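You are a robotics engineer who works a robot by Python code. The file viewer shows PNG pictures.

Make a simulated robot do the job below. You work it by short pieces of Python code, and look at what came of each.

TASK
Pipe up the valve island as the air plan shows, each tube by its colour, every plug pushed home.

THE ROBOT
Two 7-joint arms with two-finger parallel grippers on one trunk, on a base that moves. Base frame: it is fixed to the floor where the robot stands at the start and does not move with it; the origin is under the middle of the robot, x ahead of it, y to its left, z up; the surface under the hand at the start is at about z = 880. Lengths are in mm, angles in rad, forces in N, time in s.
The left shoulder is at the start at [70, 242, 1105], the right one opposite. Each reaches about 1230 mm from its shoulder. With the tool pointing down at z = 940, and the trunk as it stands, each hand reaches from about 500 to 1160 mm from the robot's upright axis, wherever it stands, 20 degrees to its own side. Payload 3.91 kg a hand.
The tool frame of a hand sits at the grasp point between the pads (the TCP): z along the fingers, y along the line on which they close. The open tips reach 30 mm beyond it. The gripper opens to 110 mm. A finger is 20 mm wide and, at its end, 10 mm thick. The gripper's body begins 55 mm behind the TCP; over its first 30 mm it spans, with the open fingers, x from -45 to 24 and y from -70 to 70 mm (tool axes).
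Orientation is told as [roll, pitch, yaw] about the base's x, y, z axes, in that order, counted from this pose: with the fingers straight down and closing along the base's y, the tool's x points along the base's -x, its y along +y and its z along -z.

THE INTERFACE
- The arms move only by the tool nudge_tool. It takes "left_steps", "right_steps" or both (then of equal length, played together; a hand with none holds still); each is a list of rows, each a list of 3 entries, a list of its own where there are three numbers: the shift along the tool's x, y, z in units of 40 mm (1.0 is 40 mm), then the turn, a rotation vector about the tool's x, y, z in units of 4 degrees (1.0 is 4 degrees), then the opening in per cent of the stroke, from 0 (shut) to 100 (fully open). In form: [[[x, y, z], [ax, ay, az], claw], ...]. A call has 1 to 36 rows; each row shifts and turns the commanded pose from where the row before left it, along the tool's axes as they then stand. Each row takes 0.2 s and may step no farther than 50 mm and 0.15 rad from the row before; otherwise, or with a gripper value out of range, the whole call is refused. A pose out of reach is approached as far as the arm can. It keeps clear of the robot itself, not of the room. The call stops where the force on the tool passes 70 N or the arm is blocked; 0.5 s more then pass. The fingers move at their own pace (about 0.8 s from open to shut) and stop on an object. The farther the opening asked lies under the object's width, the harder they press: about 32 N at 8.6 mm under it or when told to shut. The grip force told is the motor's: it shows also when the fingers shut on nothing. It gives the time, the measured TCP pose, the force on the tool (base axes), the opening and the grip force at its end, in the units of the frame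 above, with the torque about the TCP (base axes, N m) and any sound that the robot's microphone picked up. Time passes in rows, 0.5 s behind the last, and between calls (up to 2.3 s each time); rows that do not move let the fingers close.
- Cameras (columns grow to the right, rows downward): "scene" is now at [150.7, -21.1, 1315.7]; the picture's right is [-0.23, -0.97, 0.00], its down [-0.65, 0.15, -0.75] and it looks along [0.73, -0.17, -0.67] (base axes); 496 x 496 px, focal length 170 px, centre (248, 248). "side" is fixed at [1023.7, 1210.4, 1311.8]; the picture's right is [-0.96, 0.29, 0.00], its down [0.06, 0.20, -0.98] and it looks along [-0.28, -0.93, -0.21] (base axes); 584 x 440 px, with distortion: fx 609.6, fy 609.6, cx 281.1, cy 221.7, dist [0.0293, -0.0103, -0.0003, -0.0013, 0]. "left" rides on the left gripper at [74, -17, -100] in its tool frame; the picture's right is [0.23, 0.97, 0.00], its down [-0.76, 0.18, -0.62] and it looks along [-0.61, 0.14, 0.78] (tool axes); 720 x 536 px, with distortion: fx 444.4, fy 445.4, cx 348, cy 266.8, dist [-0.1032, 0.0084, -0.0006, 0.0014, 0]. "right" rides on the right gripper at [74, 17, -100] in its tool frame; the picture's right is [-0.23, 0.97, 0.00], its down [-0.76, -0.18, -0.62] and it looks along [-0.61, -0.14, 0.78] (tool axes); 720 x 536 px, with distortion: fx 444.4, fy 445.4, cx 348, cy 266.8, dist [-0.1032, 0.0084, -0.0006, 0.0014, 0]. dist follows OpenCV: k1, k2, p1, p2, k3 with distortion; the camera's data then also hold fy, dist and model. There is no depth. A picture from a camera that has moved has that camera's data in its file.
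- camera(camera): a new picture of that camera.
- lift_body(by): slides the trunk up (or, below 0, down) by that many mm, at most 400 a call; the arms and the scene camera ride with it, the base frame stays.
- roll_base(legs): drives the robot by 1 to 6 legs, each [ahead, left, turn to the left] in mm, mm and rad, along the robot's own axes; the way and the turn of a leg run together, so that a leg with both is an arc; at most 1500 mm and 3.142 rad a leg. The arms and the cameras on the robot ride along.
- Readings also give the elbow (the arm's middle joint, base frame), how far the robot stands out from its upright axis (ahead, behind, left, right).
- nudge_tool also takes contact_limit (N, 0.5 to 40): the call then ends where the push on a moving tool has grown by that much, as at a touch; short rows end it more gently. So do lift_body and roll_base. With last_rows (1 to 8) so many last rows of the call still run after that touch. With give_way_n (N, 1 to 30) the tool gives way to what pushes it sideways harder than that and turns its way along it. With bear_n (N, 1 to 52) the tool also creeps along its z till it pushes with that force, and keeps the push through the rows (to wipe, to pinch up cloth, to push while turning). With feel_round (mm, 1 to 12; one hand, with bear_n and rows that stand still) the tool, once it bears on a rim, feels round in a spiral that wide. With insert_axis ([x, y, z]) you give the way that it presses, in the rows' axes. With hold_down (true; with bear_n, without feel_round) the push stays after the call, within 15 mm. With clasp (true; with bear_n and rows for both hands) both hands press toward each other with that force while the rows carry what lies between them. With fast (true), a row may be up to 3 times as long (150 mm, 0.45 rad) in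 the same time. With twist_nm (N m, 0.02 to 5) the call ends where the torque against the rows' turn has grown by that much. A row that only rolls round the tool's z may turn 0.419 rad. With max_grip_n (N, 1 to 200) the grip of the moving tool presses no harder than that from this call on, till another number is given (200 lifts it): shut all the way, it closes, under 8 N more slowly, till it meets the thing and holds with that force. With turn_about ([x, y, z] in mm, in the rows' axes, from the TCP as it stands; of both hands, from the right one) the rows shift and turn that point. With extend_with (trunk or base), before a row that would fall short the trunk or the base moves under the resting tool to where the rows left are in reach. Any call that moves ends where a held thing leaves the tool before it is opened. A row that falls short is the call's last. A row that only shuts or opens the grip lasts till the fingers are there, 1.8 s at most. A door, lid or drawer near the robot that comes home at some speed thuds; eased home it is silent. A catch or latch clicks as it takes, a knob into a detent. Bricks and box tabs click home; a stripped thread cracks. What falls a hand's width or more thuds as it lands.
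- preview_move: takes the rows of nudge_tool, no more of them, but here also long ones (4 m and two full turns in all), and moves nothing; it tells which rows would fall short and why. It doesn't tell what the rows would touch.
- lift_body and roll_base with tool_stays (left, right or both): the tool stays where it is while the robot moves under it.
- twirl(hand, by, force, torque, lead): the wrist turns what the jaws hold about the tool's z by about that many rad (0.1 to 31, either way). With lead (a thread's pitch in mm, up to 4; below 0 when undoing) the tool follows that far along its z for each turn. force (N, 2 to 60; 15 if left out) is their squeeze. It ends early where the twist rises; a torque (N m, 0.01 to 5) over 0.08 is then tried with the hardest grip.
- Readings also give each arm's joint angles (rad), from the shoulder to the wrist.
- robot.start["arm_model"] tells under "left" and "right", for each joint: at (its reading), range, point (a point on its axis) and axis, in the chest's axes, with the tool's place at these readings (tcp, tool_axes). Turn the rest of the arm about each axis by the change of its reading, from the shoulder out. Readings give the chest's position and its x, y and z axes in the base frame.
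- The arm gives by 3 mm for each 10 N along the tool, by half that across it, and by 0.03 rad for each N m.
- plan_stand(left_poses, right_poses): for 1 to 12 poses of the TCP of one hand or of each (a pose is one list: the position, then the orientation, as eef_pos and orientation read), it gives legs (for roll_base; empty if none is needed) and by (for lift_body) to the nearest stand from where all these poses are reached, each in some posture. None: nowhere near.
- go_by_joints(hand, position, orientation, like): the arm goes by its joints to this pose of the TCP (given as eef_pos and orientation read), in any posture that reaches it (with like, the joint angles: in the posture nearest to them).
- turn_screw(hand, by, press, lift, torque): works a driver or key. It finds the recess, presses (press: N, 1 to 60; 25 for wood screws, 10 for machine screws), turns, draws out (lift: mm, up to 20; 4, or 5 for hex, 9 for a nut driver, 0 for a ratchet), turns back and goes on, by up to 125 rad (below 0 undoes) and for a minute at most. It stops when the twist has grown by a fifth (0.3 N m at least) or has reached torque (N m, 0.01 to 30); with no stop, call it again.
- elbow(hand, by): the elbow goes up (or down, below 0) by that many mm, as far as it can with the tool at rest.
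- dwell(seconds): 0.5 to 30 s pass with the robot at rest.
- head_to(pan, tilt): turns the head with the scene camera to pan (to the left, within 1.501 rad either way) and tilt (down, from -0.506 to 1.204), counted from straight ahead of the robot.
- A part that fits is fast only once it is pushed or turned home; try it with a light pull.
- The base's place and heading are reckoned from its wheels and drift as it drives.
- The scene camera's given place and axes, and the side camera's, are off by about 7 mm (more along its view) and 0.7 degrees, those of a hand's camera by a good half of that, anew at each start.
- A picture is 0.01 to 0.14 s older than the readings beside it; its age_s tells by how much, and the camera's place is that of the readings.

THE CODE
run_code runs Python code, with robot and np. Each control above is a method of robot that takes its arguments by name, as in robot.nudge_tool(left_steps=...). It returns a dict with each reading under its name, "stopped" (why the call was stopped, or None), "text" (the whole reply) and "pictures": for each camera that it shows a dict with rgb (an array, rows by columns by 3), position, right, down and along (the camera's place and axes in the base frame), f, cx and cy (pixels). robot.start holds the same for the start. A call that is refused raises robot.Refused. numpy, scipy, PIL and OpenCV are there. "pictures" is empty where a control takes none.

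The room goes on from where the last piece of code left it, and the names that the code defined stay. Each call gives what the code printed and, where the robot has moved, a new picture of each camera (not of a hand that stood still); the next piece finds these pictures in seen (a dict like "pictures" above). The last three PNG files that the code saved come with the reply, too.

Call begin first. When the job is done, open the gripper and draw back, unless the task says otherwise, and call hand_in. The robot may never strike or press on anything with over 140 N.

Request:
begin()

```text
The code runs in /workdir/runs/start0.
time_s: 0.0
left_eef_pos: [816.8, 309.8, 1249.0]
left_orientation: [0.001, 0.004, 0.001]
left_contact_force: [0.1, -0.2, -0.4]
left_wrist_torque: [0.01, 0.0, -0.02]
left_gripper_width: 110.1
left_grasp_force: 0.1
left_joint angles: [1.847, 0.784, -1.323, 1.501, 1.745, -2.014, 0.78]
left_elbow: [461.4, 597.3, 1226.4]
right_eef_pos: [701.7, -351.5, 1198.5]
right_orientation: [0.0, 0.0, -0.001]
right_contact_force: [0.5, -0.8, -0.3]
right_wrist_torque: [0.01, -0.03, 0.02]
right_gripper_width: 110.2
right_grasp_force: 0.1
right_joint angles: [1.745, 1.0, -1.225, 1.831, -1.34, 2.012, -2.243]
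right_elbow: [386.2, -678.0, 1173.3]
trunk travel left (down, up): [-550.0, 390.0]
robot x, y, heading: [2.6, -0.4, 0.001]
stands out: [884.0, 270.0, 690.0, 772.0]
chest position: [10.5, -1.4, 1104.3]
chest axes: [[1.0, 0.0, -0.0097], [0.0, 1.0, 0.0006], [0.0097, -0.0006, 1.0]]
head pan, tilt: [-0.227, 0.721]
at 0 s; pictures: scene, right, left, side
```

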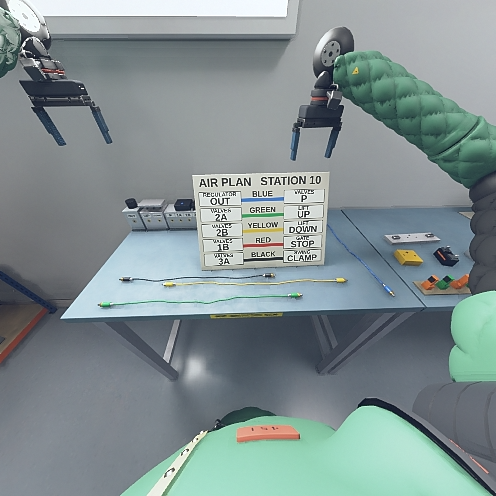

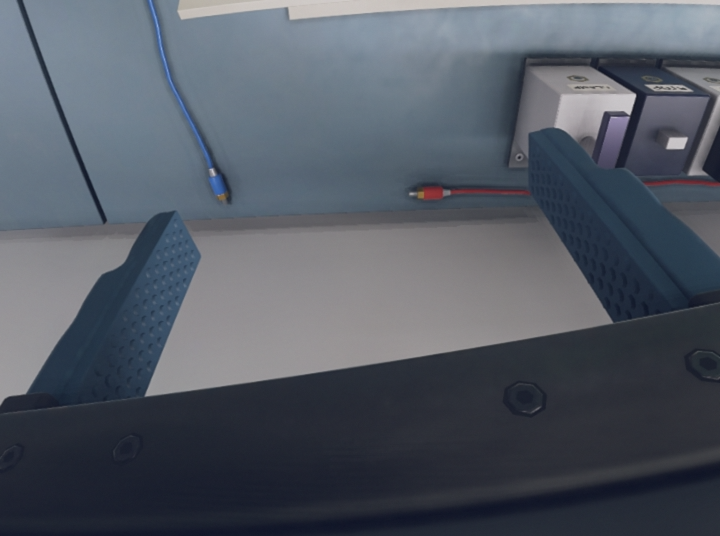

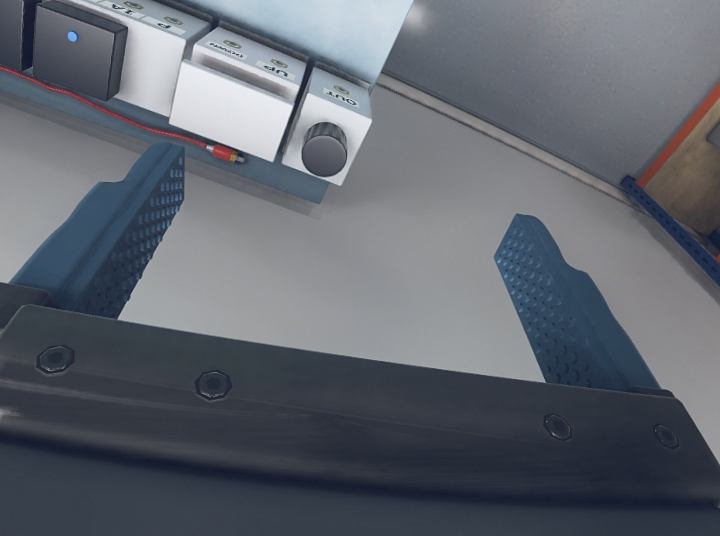

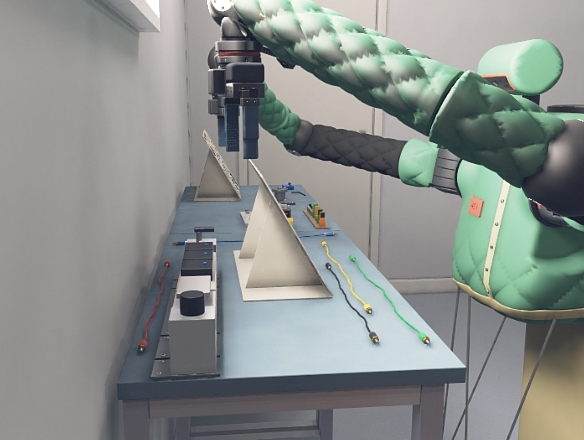

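```python
import numpy as np, cv2
from PIL import Image
print(robot.start.keys())
P=robot.start['pictures']
for k,v in P.items():
    print(k,{a:(b if a!='rgb' else b.shape) for a,b in v.items()})
def crop(pic,box,s,name):
    im=pic['rgb'] if isinstance(pic,dict) else pic
    x0,y0,x1,y1=box
    c=im[y0:y1,x0:x1]
    c=cv2.resize(c,None,fx=s,fy=s,interpolation=cv2.INTER_CUBIC)
    Image.fromarray(c).save(name)
crop(P['scene'],(60,150,420,330),4,'a.png')
crop(P['side'],(100,110,480,420),3,'b.png')
print(robot.start['arm_model'])
print([m for m in dir(robot) if not m.startswith('_')])
```

```text
dict_keys(['stopped', 'text', 'time_s', 'left_eef_pos', 'left_orientation', 'left_contact_force', 'left_wrist_torque', 'left_gripper_width', 'left_grasp_force', 'left_joint angles', 'left_elbow', 'right_eef_pos', 'right_orientation', 'right_contact_force', 'right_wrist_torque', 'right_gripper_width', 'right_grasp_force', 'right_joint angles', 'right_elbow', 'trunk travel left (down, up)', 'robot x, y, heading', 'stands out', 'chest position', 'chest axes', 'head pan, tilt', 'pictures', 'arm_model'])
scene {'position': array([ 150.7,  -21.1, 1315.7]), 'right': array([-0.2254, -0.9743,  0.0016]), 'down': array([-0.6498,  0.1491, -0.7453]), 'along': array([ 0.7259, -0.1691, -0.6667]), 'f': 169.7, 'cx': 248.0, 'cy': 248.0, 'age_s': 0.1, 'rgb': (496, 496, 3)}
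right {'position': array([ 630.1, -335.8, 1300.3]), 'right': array([ 2.264e-01,  9.740e-01, -4.000e-04]), 'down': array([ 0.7622, -0.1769,  0.6227]), 'along': array([ 0.6065, -0.1413, -0.7824]), 'f': 444.4, 'cx': 348.0, 'cy': 266.8, 'fy': 445.4, 'dist': array([-0.1032,  0.0084, -0.0006,  0.0014,  0.    ]), 'model': 'radial', 'age_s': 0.116, 'rgb': (536, 720, 3)}
left {'position': array([ 742.4,  291.8, 1349.1]), 'right': array([-2.274e-01,  9.738e-01,  9.000e-04]), 'down': array([0.7615, 0.1772, 0.6235]), 'along': array([ 0.6071,  0.1423, -0.7818]), 'f': 444.4, 'cx': 348.0, 'cy': 266.8, 'fy': 445.4, 'dist': array([-0.1032,  0.0084, -0.0006,  0.0014,  0.    ]), 'model': 'radial', 'age_s': 0.09, 'rgb': (536, 720, 3)}
side {'position': array([1023.7, 1210.4, 1311.8]), 'right': array([-0.9566,  0.2915,  0.    ]), 'down': array([ 0.0617,  0.2024, -0.9774]), 'along': array([-0.2849, -0.9349, -0.2116]), 'f': 609.6, 'cx': 281.1, 'cy': 221.7, 'fy': 609.6, 'dist': array([ 0.0293, -0.0103, -0.0003, -0.0013,  0.    ]), 'model': 'radial', 'age_s': 0.112, 'rgb': (440, 584, 3)}
{'left': {'at': [1.84603, 0.784, -1.32348, 1.50133, 1.74533, -2.01394, 0.78069], 'range': [[-1.15192, 2.96706], [-0.40143, 2.56563], [-2.56563, 2.56563], [0.03491, 2.51327], [-2.86234, 2.86234], [-2.00713, 2.00713], [-3.00197, 3.00197]], 'point': [[59.3, 156.5, 1.2], [59.3, 243.1, 1.2], [169.6, 357.7, 33.4], [448.6, 599.6, 124.5], [573.6, 525.9, 201.1], [788.8, 310.2, 350.6], [789.8, 310.2, 295.7]], 'axis': [[0.0, -1.0, 0.0006], [-0.281, 0.0005, 0.9597], [-0.6796, -0.7062, -0.1986], [0.4384, -0.1739, -0.8818], [-0.6339, 0.6356, -0.4405], [-0.7036, -0.7105, -0.0128], [-0.0183, 0.0002, 0.9998]], 'slides': [False, False, False, False, False, False, False], 'tcp': [792.2, 310.1, 160.7], 'tool_axes': [[-0.9998, -0.0002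, -0.0183], [-0.0001, 1.0, -0.0002], [0.0183, -0.0002, -0.9998]]}, 'right': {'at': [1.7462, 1.00077, -1.22452, 1.83102, -1.34076, 2.01271, -2.24362], 'range': [[-1.15192, 2.96706], [-0.40143, 2.56563], [-2.56563, 2.56563], [0.03491, 2.51327], [-2.86234, 2.86234], [-2.00713, 2.00713], [-3.00197, 3.00197]], 'point': [[59.3, -155.3, 1.4], [59.3, -241.9, 1.5], [145.4, -378.5, 17.7], [372.7, -678.3, 73.2], [487.3, -590.6, 151.2], [675.8, -350.5, 299.6], [676.9, -350.6, 244.6]], 'axis': [[0.0, -1.0, 0.0006], [0.184, -0.0005, -0.9829], [0.5304, -0.8418, 0.0998], [-0.4539, -0.1827, 0.8721], [0.5554, 0.7074, 0.4372], [-0.7819, 0.6232, -0.0151], [0.0184, -0.0011, -0.9998]], 'slides': [False, False, False, False, False, False, False], 'tcp': [679.3, -350.7, 109.7], 'tool_axes': [[-0.9998, 0.0, -0.0184], [0.0, 1.0, -0.0011], [0.0184, -0.0011, -0.9998]]}}
['Refused', 'start']
at 0 s; pictures: a.png, b.png
```

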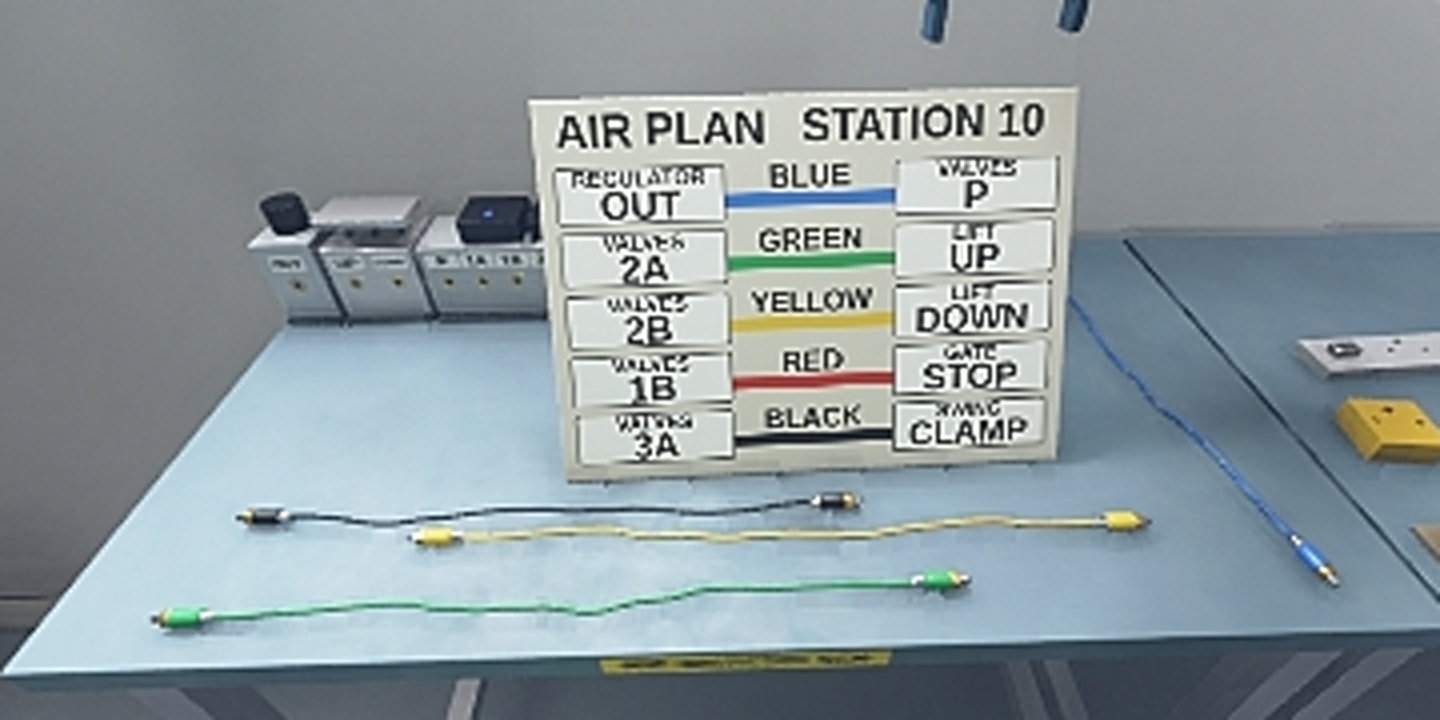

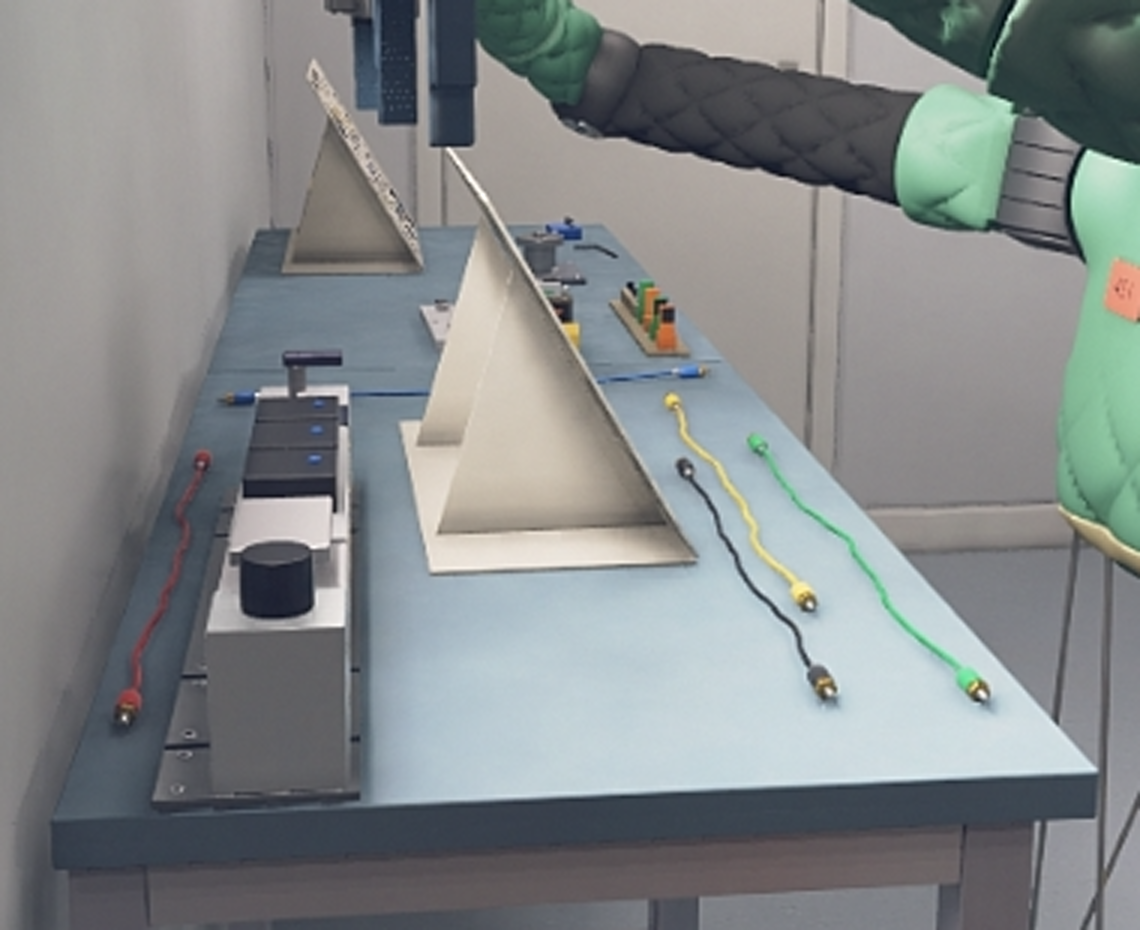

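```python
from scipy.spatial.transform import Rotation as Rot
def KD(p):
    K=np.array([[p['f'],0,p['cx']],[0,p.get('fy',p['f']),p['cy']],[0,0,1.]])
    D=np.array(p.get('dist',np.zeros(5)),float)
    return K,D
def Rc(p): return np.array([p['right'],p['down'],p['along']],float)
def ray(p,uv):
    K,D=KD(p)
    n=cv2.undistortPointsIter(np.array([[uv]],float),K,D,None,None,(cv2.TERM_CRITERIA_COUNT|cv2.TERM_CRITERIA_EPS,50,1e-9))[0,0]
    d=Rc(p).T@np.array([n[0],n[1],1.]); return np.array(p['position'],float),d/np.linalg.norm(d)
def onz(p,uv,z):
    o,d=ray(p,uv); return o+d*(z-o[2])/d[2]
def onplane(p,uv,p0,n):
    o,d=ray(p,uv); n=np.array(n,float); return o+d*((np.array(p0)-o)@n)/(d@n)
def proj(p,X):
    K,D=KD(p); X=np.atleast_2d(np.array(X,float))
    c=(X-np.array(p['position']))@Rc(p).T
    uv,_=cv2.projectPoints(c.reshape(-1,1,3),np.zeros(3),np.zeros(3),K,D)
    return uv.reshape(-1,2).squeeze()
def tri(obs):
    A=np.zeros((3,3));b=np.zeros(3);rs=[]
    for p,uv in obs:
        o,d=ray(p,uv);M=np.eye(3)-np.outer(d,d);A+=M;b+=M@o;rs.append((o,M))
    X=np.linalg.solve(A,b)
    return X,[round(float(np.linalg.norm(M@(X-o))),1) for o,M in rs]
np.set_printoptions(precision=1,suppress=True)
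S=P['scene'];D_=P['side']
sc=lambda u,v:(60+(u+.5)/4-.5,150+(v+.5)/4-.5)
sd=lambda u,v:(100+(u+.5)/3-.5,110+(v+.5)/3-.5)
for n,a,b in [('table FL',(2,675),(1097,772)),('green L',(180,618),(970,684)),('green R',(943,580),(757,443)),('black L',(265,516),(821,679)),('black R',(835,501),(685,467)),('yel L',(435,537),(803,595)),('yel R',(1123,520),(673,401)),('blue near',(1310,556),(688,372)),('plan botL',(568,481),(695,562)),('plan topL',(528,100),(447,148)),('knob top',(282,200),(277,552))]:
    X,r=tri([(S,sc(*a)),(D_,sd(*b))]); print(n,X,r,'scene z880',onz(S,sc(*a),885),'side',onz(D_,sd(*b),885))
for n,b in [('table BL',(52,822)),('plan backL',(430,573)),('plan backR',(400,422)),('base front L',(360,797)),('base back L',(153,805)),('red L',(128,703)),('red R',(202,461)),('blue far',(240,399))]:
    print(n,onz(D_,sd(*b),880))
for n,a in [('plan botR',(1058,460)),('table front R',(1439,630))]:
    print(n,onz(S,sc(*a),880))
```

```text
table FL [470.8 419.5 872.4] [0.1, 0.1] scene z880 [461.7 406.9 885. ] side [486.6 442.2 885. ]
green L [485.4 312.7 880.9] [1.3, 1.3] scene z880 [481.  310.1 885. ] side [491.2 320.  885. ]
green R [ 392.5 -220.8  879.8] [0.7, 0.7] scene z880 [ 390.2 -219.   885. ] side [ 400.2 -201.8  885. ]
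black L [568.  281.2 881.7] [0.3, 0.3] scene z880 [564.5 279.  885. ] side [571.7 288.  885. ]
black R [ 481.  -166.5  880.3] [0.3, 0.3] scene z880 [ 477.9 -165.2  885. ] side [ 487.  -150.8  885. ]
yel L [517.2 146.9 881.2] [0.7, 0.7] scene z880 [513.2 145.7 885. ] side [521.8 155.2 885. ]
yel R [ 410.  -382.9  880.4] [1.5, 1.5] scene z880 [ 408.7 -380.6  885. ] side [ 417.1 -361.7  885. ]
blue near [ 348.6 -501.7  878.4] [2.1, 2.1] scene z880 [ 347.5 -496.9  885. ] side [ 360.  -468.8  885. ]
plan botL [556.1  46.2 875.4] [0.5, 0.5] scene z880 [547.8  44.6 885. ] side [566.3  72.6 885. ]
plan topL [ 721.9   22.  1155.5] [21.3, 21.3] scene z880 [1501.2   91.4  885. ] side [  100.5 -2519.4   885. ]
knob top [ 891.9  301.6 1000. ] [0.4, 0.4] scene z880 [1160.6  418.9  885. ] side [843.5 -34.8 885. ]
table BL [1012.3  329.3  880. ]
plan backL [746.3  26.7 880. ]
plan backR [ 677.3 -380.   880. ]
base front L [860.1 348.2 880. ]
base back L [962.6 325.7 880. ]
red L [964.8 191.6 880. ]
red R [ 865.5 -303.5  880. ]
blue far [ 805.6 -509.1  880. ]
plan botR [ 481.5 -369.9  880. ]
table front R [ 278.8 -539.9  880. ]
at 0 s; pictures: none, as the robot has not moved
```

```python
R0=np.diag([-1.,1,-1])
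def R_of(o): return Rot.from_euler('xyz',o).as_matrix()@R0
def o_of(R): return Rot.from_matrix(R@R0).as_euler('xyz')
ST=dict(robot.start)
def upd(r):
    for k,v in r.items():
        if k not in('pictures',): ST[k]=v
    return r
def pose(h): return np.array(ST[h+'_eef_pos'],float),R_of(ST[h+'_orientation'])
def brief(r,hs=('left','right')):
    s='t=%.1f stopped=%s'%(r['time_s'],r.get('stopped'))
    for h in hs:
        if h+'_eef_pos' in r:
            s+='\n %s pos %s ori %s F %s T %s w %s g %s'%(h,r[h+'_eef_pos'],list(np.round(r[h+'_orientation'],3)),r[h+'_contact_force'],[float(x) for x in r[h+'_wrist_torque']],r[h+'_gripper_width'],r[h+'_grasp_force'])
    print(s)
r=upd(robot.lift_body(by=200)); print(r['text'])
r=robot.camera(camera='scene'); print(r.keys()); print(r['text'])
crop(r['pictures']['scene'],(60,150,420,400),4,'a.png')
```

```text
time_s: 3.0
left_eef_pos: [817.3, 306.8, 1447.1]
left_orientation: [0.001, 0.005, 0.001]
left_contact_force: [-0.5, -0.2, -0.9]
left_wrist_torque: [0.02, 0.0, -0.03]
left_gripper_width: 110.1
left_grasp_force: 0.0
left_joint angles: [1.847, 0.784, -1.323, 1.503, 1.747, -2.016, 0.784]
left_elbow: [457.6, 602.2, 1421.4]
right_eef_pos: [703.8, -351.8, 1397.8]
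right_orientation: [0.0, 0.002, -0.001]
right_contact_force: [0.5, -0.6, 0.4]
right_wrist_torque: [0.0, 0.01, 0.0]
right_gripper_width: 110.2
right_grasp_force: 0.1
right_joint angles: [1.749, 1.002, -1.225, 1.833, -1.337, 2.014, -2.241]
right_elbow: [383.1, -679.3, 1371.2]
trunk travel left (down, up): [-750.0, 190.0]
robot x, y, heading: [2.6, -0.4, 0.001]
stands out: [886.0, 270.0, 690.0, 773.0]
chest position: [13.0, -0.5, 1301.6]
chest axes: [[0.9999, 0.0, -0.0101], [0.0, 1.0, 0.0006], [0.0101, -0.0006, 0.9999]]
head pan, tilt: [-0.227, 0.721]
dict_keys(['stopped', 'text', 'taken', 'pictures'])
taken
at 3 s; pictures: scene, right, left, side, a.png
```

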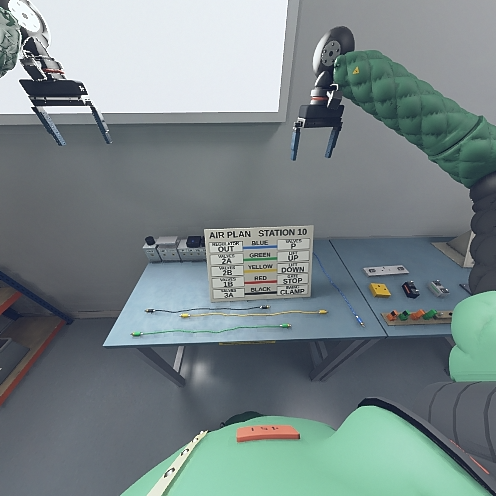

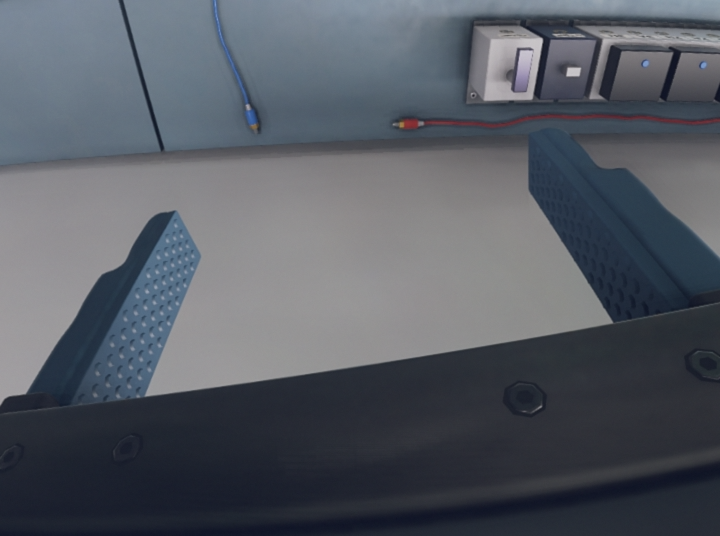

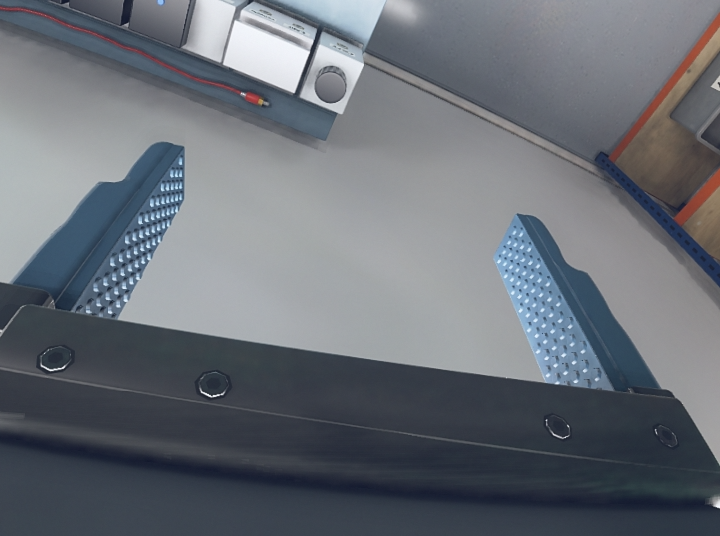

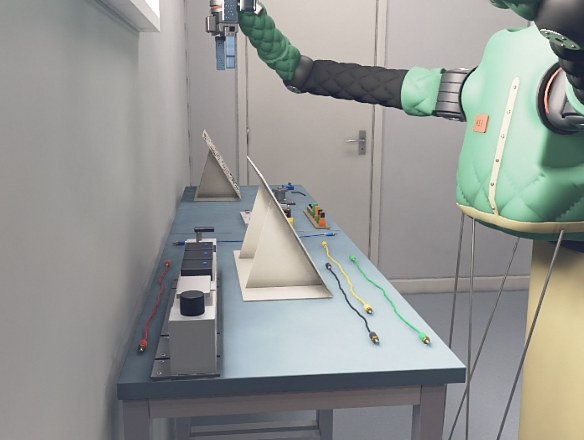

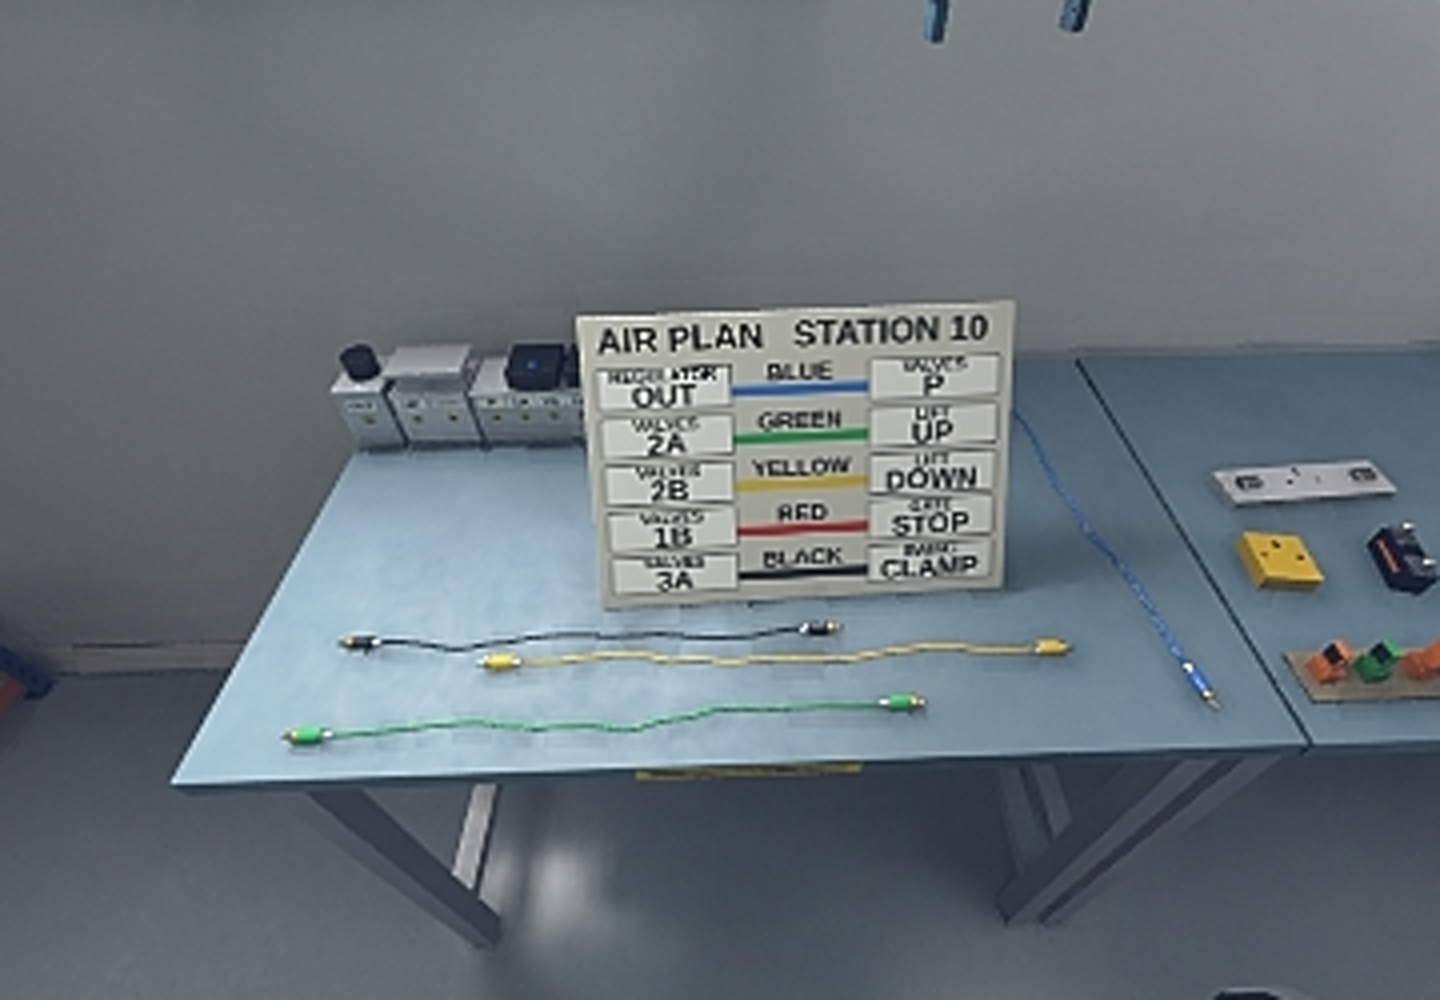

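```python
S2=r['pictures']['scene']
sc2=lambda u,v:(60+(u+.5)/4-.5,150+(v+.5)/4-.5)
print('topL',tri([(S,sc(528,100)),(S2,sc2(576,317))]))
print('topR',tri([(S,sc(1079,87)),(S2,sc2(1016,300))]))
print('topL',tri([(S,sc(528,100)),(S2,sc2(576,317)),(D_,sd(447,148))]))
print('topR',tri([(S,sc(1079,87)),(S2,sc2(1016,300)),(D_,sd(447,148))]))
print('botL',tri([(S,sc(568,481)),(S2,sc2(604,608)),(D_,sd(695,562))]))
print('botR',tri([(S,sc(1058,460)),(S2,sc2(1005,587))]))
CL={'left':100.,'right':100.}
def rows_to(p0,Ra,p1,Rb,claw,step=30.,rstep=0.1,n=None,ease=True):
    d=np.array(p1,float)-p0; rv=Rot.from_matrix(Ra.T@Rb).as_rotvec()
    m=max(np.linalg.norm(d)/step,np.linalg.norm(rv)/rstep)
    if n is None: n=max(1,int(np.ceil(m*(1.3 if ease and m>2 else 1))))
    t=np.arange(n+1)/n
    if ease and m>2: s=0.5*t+0.5*(3*t**2-2*t**3)
    else: s=t
    rows=[]
    for i in range(n):
        Ri=Ra@Rot.from_rotvec(rv*s[i]).as_matrix()
        ds=s[i+1]-s[i]
        rows.append([list(map(float,Ri.T@d*ds/40)),list(map(float,np.degrees(rv*ds)/4)),float(claw)])
    return rows
def run_rows(h,rows,**kw):
    r=None
    for i in range(0,len(rows),36):
        r=upd(robot.nudge_tool(**{h+'_steps':rows[i:i+36]},**kw))
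        if r.get('stopped'): break
    return r
def move(h,p=None,R=None,claw=None,step=30.,rstep=0.1,quiet=False,**kw):
    p0,Ra=pose(h)
    if p is None:p=p0
    if R is None:R=Ra
    if claw is not None: CL[h]=claw
    r=run_rows(h,rows_to(p0,Ra,p,R,CL[h],step,rstep),**kw)
    if not quiet or r.get('stopped'): brief(r,[h])
    return r
def prev(h,p,R):
    p0,Ra=pose(h)
    r=robot.preview_move(**{h+'_steps':rows_to(p0,Ra,p,R,CL[h],step=60,rstep=0.2)[:36]}); print(r['text']); return r
YAW=np.radians(-11)
prev('left',[640,250,1150],R_of([0,0,YAW]))
prev('right',[640,-120,1250],R_of([0,0,YAW]))
```

```text
topL (array([ 704.3,   24. , 1139.2]), [1.0, 1.0])
topR (array([ 636.6, -396.8, 1140. ]), [0.4, 0.4])
topL (array([ 715. ,   21.3, 1150. ]), [14.2, 15.0, 28.8])
topR (array([ 631. , -393. , 1137.5]), [4.3, 5.7, 9.9])
botL (array([556.1,  45.3, 875.4]), [0.8, 1.1, 0.8])
botR (array([ 488.1, -377.7,  870.8]), [0.7, 0.7])
every row is in reach
every row is in reach
at 3 s; pictures: scene, side
```

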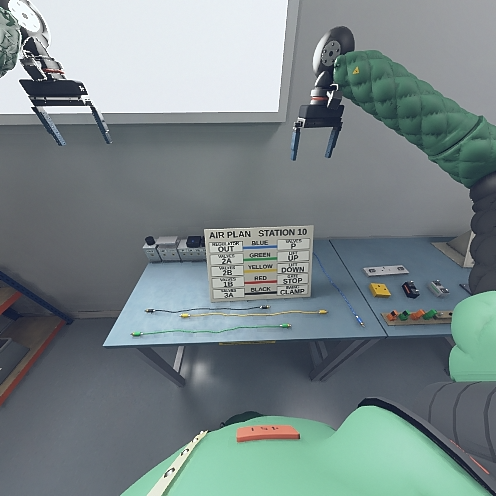

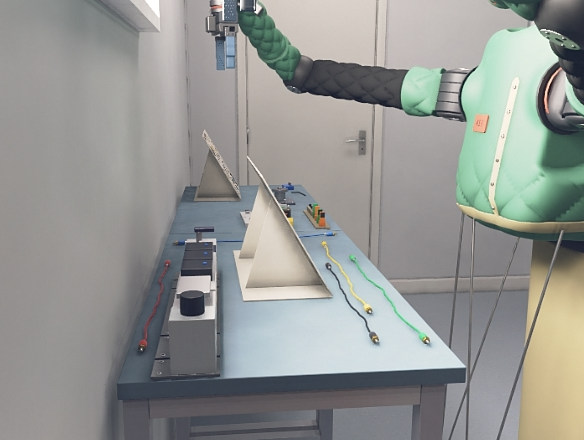

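```python
move('left',[680,250,1100],R_of([0,0,YAW]))
move('right',[740,-120,1240],R_of([0,0.1,YAW]))
```

```text
t=7.5 stopped=None
 left pos [680.5, 252.2, 1102.0] ori [np.float64(0.004), np.float64(-0.01), np.float64(-0.196)] F [0.3, 1.1, -0.2] T [-0.04, -0.01, 0.01] w 110.1 g 0.1
t=11.2 stopped=None
 right pos [737.3, -120.3, 1240.4] ori [np.float64(0.002), np.float64(0.096), np.float64(-0.188)] F [-0.2, -0.3, -0.6] T [-0.03, -0.02, 0.0] w 110.2 g 0.0
at 11 s; pictures: scene, right, left, side
```

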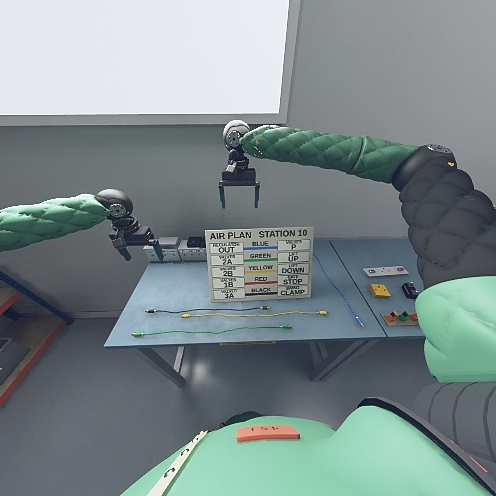

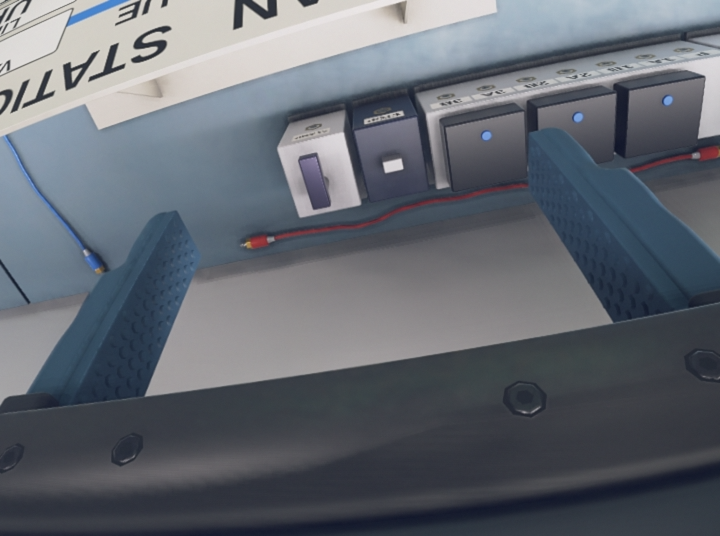

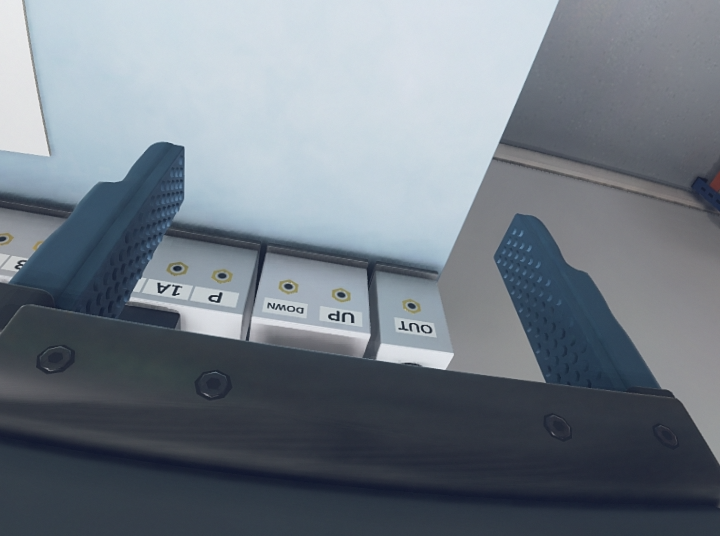

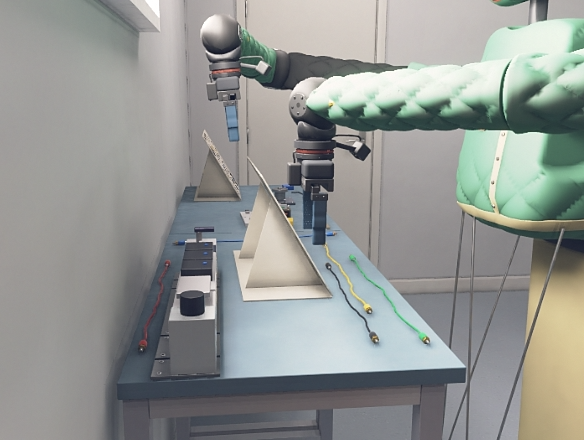

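```python
def brief(r,hs=('left','right')):
    s='t=%.1f stopped=%s'%(r['time_s'],r.get('stopped'))
    f=lambda a,n=1:[round(float(x),n) for x in a]
    for h in hs:
        if h+'_eef_pos' in r:
            s+='\n %s pos %s ori %s F %s T %s w %s g %s'%(h,f(r[h+'_eef_pos']),f(r[h+'_orientation'],3),f(r[h+'_contact_force']),f(r[h+'_wrist_torque'],2),r[h+'_gripper_width'],r[h+'_grasp_force'])
    for k in r:
        if 'sound' in k or 'heard' in k: s+='\n %s: %s'%(k,r[k])
    print(s)
L1=seen['left'];R1=seen['right']
for n,p,uv in [('plan baseBL',L1,(50,155)),('plan baseBL r',R1,(497,12)),('plan baseBR',R1,(99,128)),('isl base FL',L1,(438,273)),('isl base F',L1,(0,196)),('isl base FR',R1,(288,116))]:
    print(n,onz(p,uv,875))
move('left',[760,230,1030],R_of([0,-0.1,YAW]))
```

```text
plan baseBL [757.   10.9 875. ]
plan baseBL r [748.3  21.9 875. ]
plan baseBR [ 680.4 -407.   875. ]
isl base FL [871.7 347.9 875. ]
isl base F [796.3 -53.8 875. ]
isl base FR [ 758.8 -207.3  875. ]
t=12.7 stopped=None
 left pos [761.2, 229.5, 1031.0] ori [-0.004, -0.089, -0.189] F [-0.7, -0.6, 0.1] T [-0.02, -0.09, 0.03] w 110.1 g 0.1
at 13 s; pictures: scene, left, side
```

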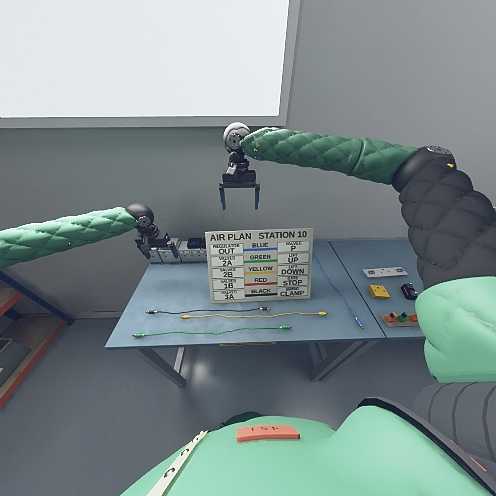

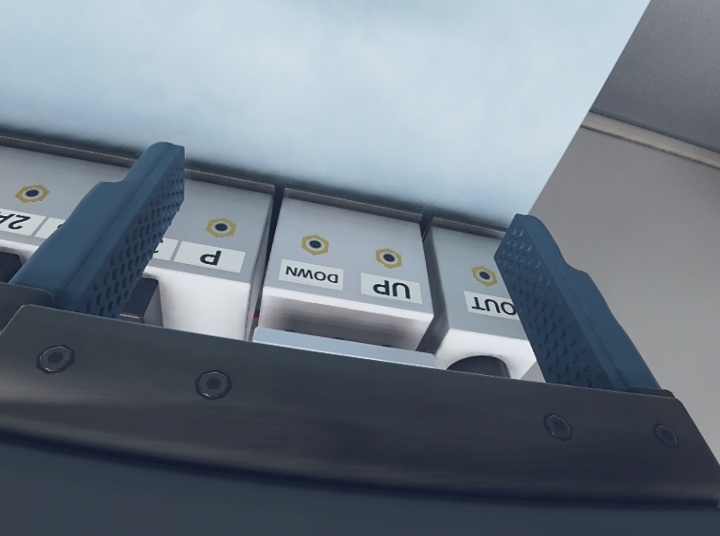

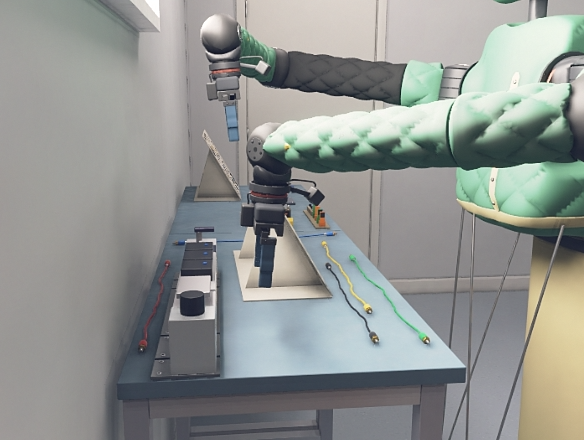

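```python
L2=seen['left']
for n,a,b in [('OUT',(411,305),(484,275)),('UP',(341,294),(388,258)),('DOWN',(288,286),(315,244)),('P',(222,275),(221,227))]:
    print(n,tri([(L1,a),(L2,b)]))
crop(L2,(160,170,540,330),4,'a.png')
crop(R1,(260,30,720,230),3,'b.png')
```

```text
OUT (array([866.1, 315.6, 925.1]), [0.5, 0.5])
UP (array([862.5, 255. , 917.3]), [0.5, 0.5])
DOWN (array([852. , 209.8, 920. ]), [0.9, 0.9])
P (array([790.9, 176. , 981.2]), [0.1, 0.1])
at 13 s; pictures: a.png, b.png
```

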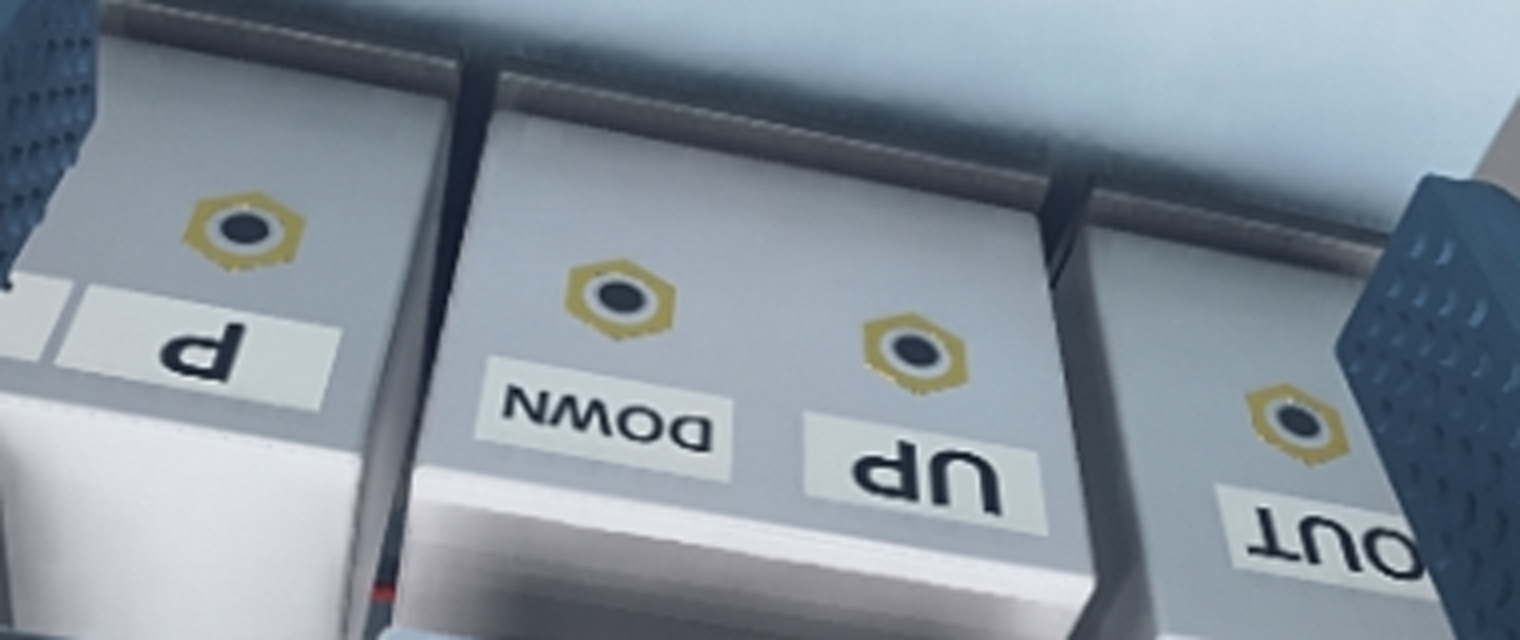

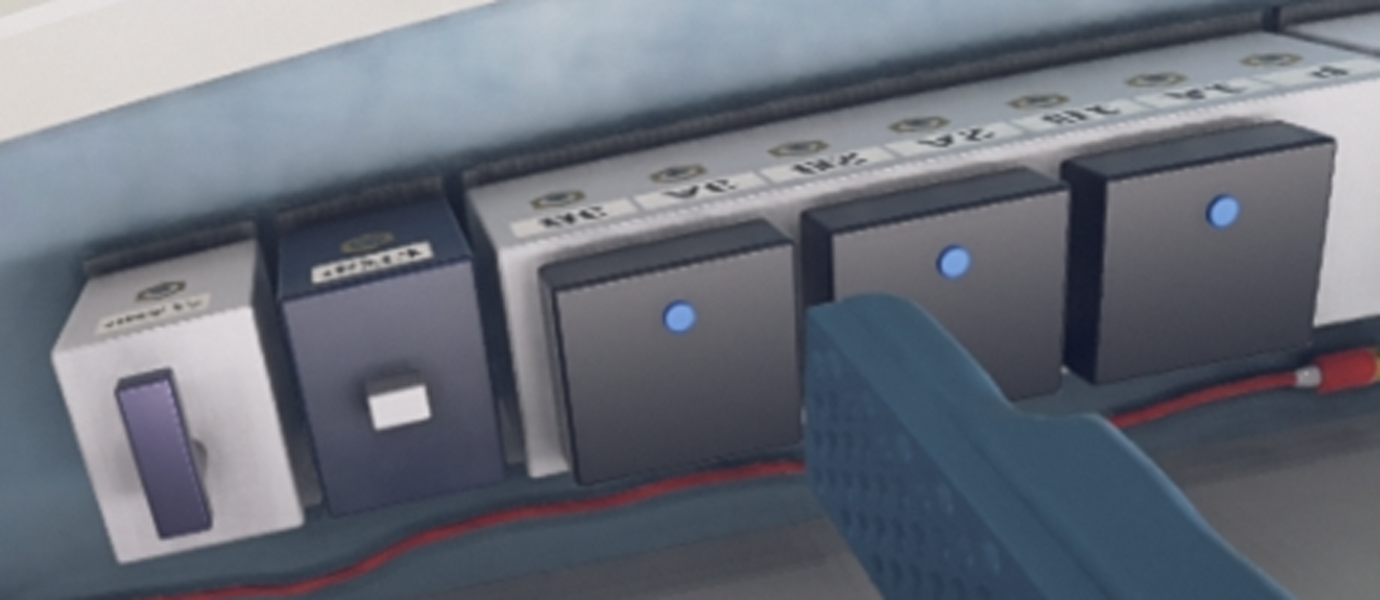

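```python
np.set_printoptions(precision=2,suppress=True)
def cam_in_tool(pic,h):
    p,R=pose(h)
    return R.T@(pic['position']-p), Rc(pic)@R
for i in range(4):
    r=upd(robot.dwell(seconds=0.5))
    for h in('left','right'):
        pic=robot.camera(camera=h)['pictures'][h]
        a,b=cam_in_tool(pic,h)
        print(h,r[h+'_eef_pos'],r[h+'_orientation'],pic['position'],a,np.round(b.ravel(),4).tolist())
print(r['text'])
```

```text
left [761.3, 229.6, 1031.3] [-0.006, -0.092, -0.189] [ 675.1  228.  1123.6] [ 75.53 -18.36 -99.55] [0.2274, 0.9738, -0.0005, -0.7614, 0.1775, -0.6235, -0.6071, 0.1422, 0.7818]
right [737.4, -119.2, 1241.2] [0.003, 0.098, -0.189] [ 678.1  -92.7 1348.4] [  73.41   15.19 -100.45] [-0.2259, 0.9741, 0.0022, -0.7617, -0.1753, -0.6238, -0.6072, -0.1426, 0.7816]
left [761.0, 229.7, 1031.4] [-0.006, -0.092, -0.189] [ 674.7  228.  1123.8] [ 75.6  -18.48 -99.66] [0.2274, 0.9738, -0.0003, -0.7614, 0.1775, -0.6237, -0.6073, 0.1422, 0.7817]
right [736.6, -119.0, 1241.3] [0.003, 0.098, -0.189] [ 677.7  -93.  1348. ] [  72.87   14.77 -100.01] [-0.2275, 0.9738, 0.0016, -0.762, -0.1771, -0.623, -0.6064, -0.1429, 0.7823]
left [761.1, 229.7, 1031.3] [-0.006, -0.092, -0.189] [ 674.9  228.  1123.7] [ 75.5  -18.46 -99.65] [0.2275, 0.9738, -0.0004, -0.7614, 0.1776, -0.6236, -0.6072, 0.1421, 0.7818]
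right [736.8, -119.1, 1241.2] [0.003, 0.098, -0.189] [ 677.9  -93.  1347.9] [  72.89   14.87 -100.  ] [-0.2276, 0.9737, 0.0015, -0.7621, -0.1772, -0.6229, -0.6063, -0.1429, 0.7824]
left [761.1, 229.6, 1031.4] [-0.006, -0.092, -0.189] [ 674.9  228.  1123.8] [ 75.52 -18.36 -99.65] [0.2274, 0.9738, -0.0004, -0.7614, 0.1776, -0.6236, -0.6072, 0.1421, 0.7818]
right [736.7, -119.1, 1241.2] [0.003, 0.098, -0.189] [ 677.9  -93.  1348. ] [  72.81   14.89 -100.11] [-0.2275, 0.9738, 0.0016, -0.7621, -0.1771, -0.6229, -0.6063, -0.1429, 0.7823]
time_s: 14.7
left_eef_pos: [761.1, 229.6, 1031.4]
left_orientation: [-0.006, -0.092, -0.189]
left_contact_force: [0.3, -0.2, -0.2]
left_mean force: [0.16, -0.04, -0.23]
left_wrist_torque: [0.04, -0.02, 0.01]
left_gripper_width: 110.1
left_grasp_force: 0.1
left_joint angles: [1.513, 0.881, -1.662, 1.899, 1.415, -1.382, 0.846]
left_elbow: [438.1, 638.3, 1290.0]
right_eef_pos: [736.7, -119.1, 1241.2]
right_orientation: [0.003, 0.098, -0.189]
right_contact_force: [-1.0, -0.2, -0.3]
right_mean force: [-0.09, 0.0, -0.17]
right_wrist_torque: [-0.02, 0.0, 0.0]
right_gripper_width: 110.2
right_grasp_force: 0.0
right_joint angles: [1.735, 0.698, -1.546, 1.833, -1.328, 1.679, -1.801]
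right_elbow: [498.7, -561.0, 1389.4]
trunk travel left (down, up): [-760.0, 180.0]
robot x, y, heading: [2.6, -0.4, 0.001]
stands out: [813.0, 270.0, 722.0, 640.0]
chest position: [12.8, 1.9, 1314.4]
chest axes: [[0.9999, 0.0, -0.0102], [0.0, 1.0, -0.0007], [0.0102, 0.0007, 0.9999]]
head pan, tilt: [-0.227, 0.721]
at 15 s; pictures: scene, side
```

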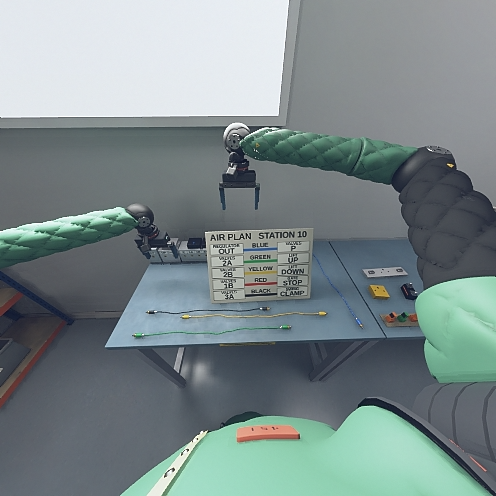

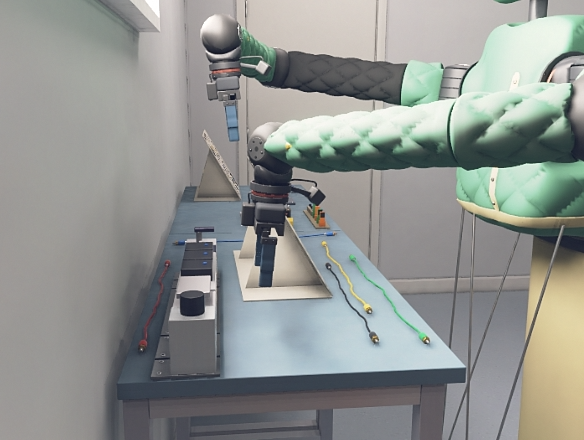

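```python
def Rz(a): return Rot.from_euler('z',a).as_matrix()
RT=Rz(YAW)
def W(u,v,z): return RT@np.array([u,v,z],float)
def U(p): return RT.T@np.array(p,float)
def RW(roll=0,pitch=0,yaw=0): return RT@R_of(np.radians([roll,pitch,yaw]))
def snap(h,wait=0.5):
    if wait: upd(robot.dwell(seconds=wait))
    pic=dict(robot.camera(camera=h)['pictures'][h])
    if h in('left','right'):
        pic['tcp'],pic['Rt']=pose(h); pic['h']=h; pic['w']=ST[h+'_gripper_width']
    return pic
def sheet(pics,name,cols=3,s=0.66):
    ims=[cv2.resize(p['rgb'] if isinstance(p,dict) else p,None,fx=s,fy=s,interpolation=cv2.INTER_AREA) for p in pics]
    while len(ims)%cols: ims.append(np.zeros_like(ims[0]))
    Image.fromarray(np.vstack([np.hstack(ims[i:i+cols]) for i in range(0,len(ims),cols)])).save(name)
CALL=[snap('left')]
views=[((735,400,990),(0,-20,0)),((720,400,960),(0,-35,0)),((720,440,980),(0,-25,-25)),((730,340,980),(0,-25,25)),((730,380,985),(20,-25,0)),((730,400,985),(-20,-25,0)),((750,330,1000),(0,-5,-15)),((735,300,975),(0,-25,-20))]
for p,o in views:
    r=move('left',W(*p),RW(*o),quiet=True)
    CALL.append(snap('left'))
    a,b=cam_in_tool(CALL[-1],'left'); print(U(pose('left')[0]),a)
    if r['stopped']: break
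sheet(CALL,'a.png')
```

```text
[734.42 397.13 989.3 ] [ 74.47 -17.55 -99.89]
[719.26 401.21 959.  ] [  72.97  -17.49 -100.68]
[721.32 440.94 980.6 ] [  73.79  -17.83 -101.8 ]
[729.01 340.05 979.9 ] [  73.57  -17.65 -100.18]
[731.57 377.73 984.2 ] [  73.9   -14.26 -100.28]
[728.91 401.36 986.4 ] [ 74.64 -16.05 -98.85]
[ 749.21  329.41 1000.2 ] [ 72.27 -16.14 -99.23]
[735.71 301.93 974.3 ] [ 74.47 -17.52 -98.88]
at 35 s; pictures: scene, left, side, a.png
```

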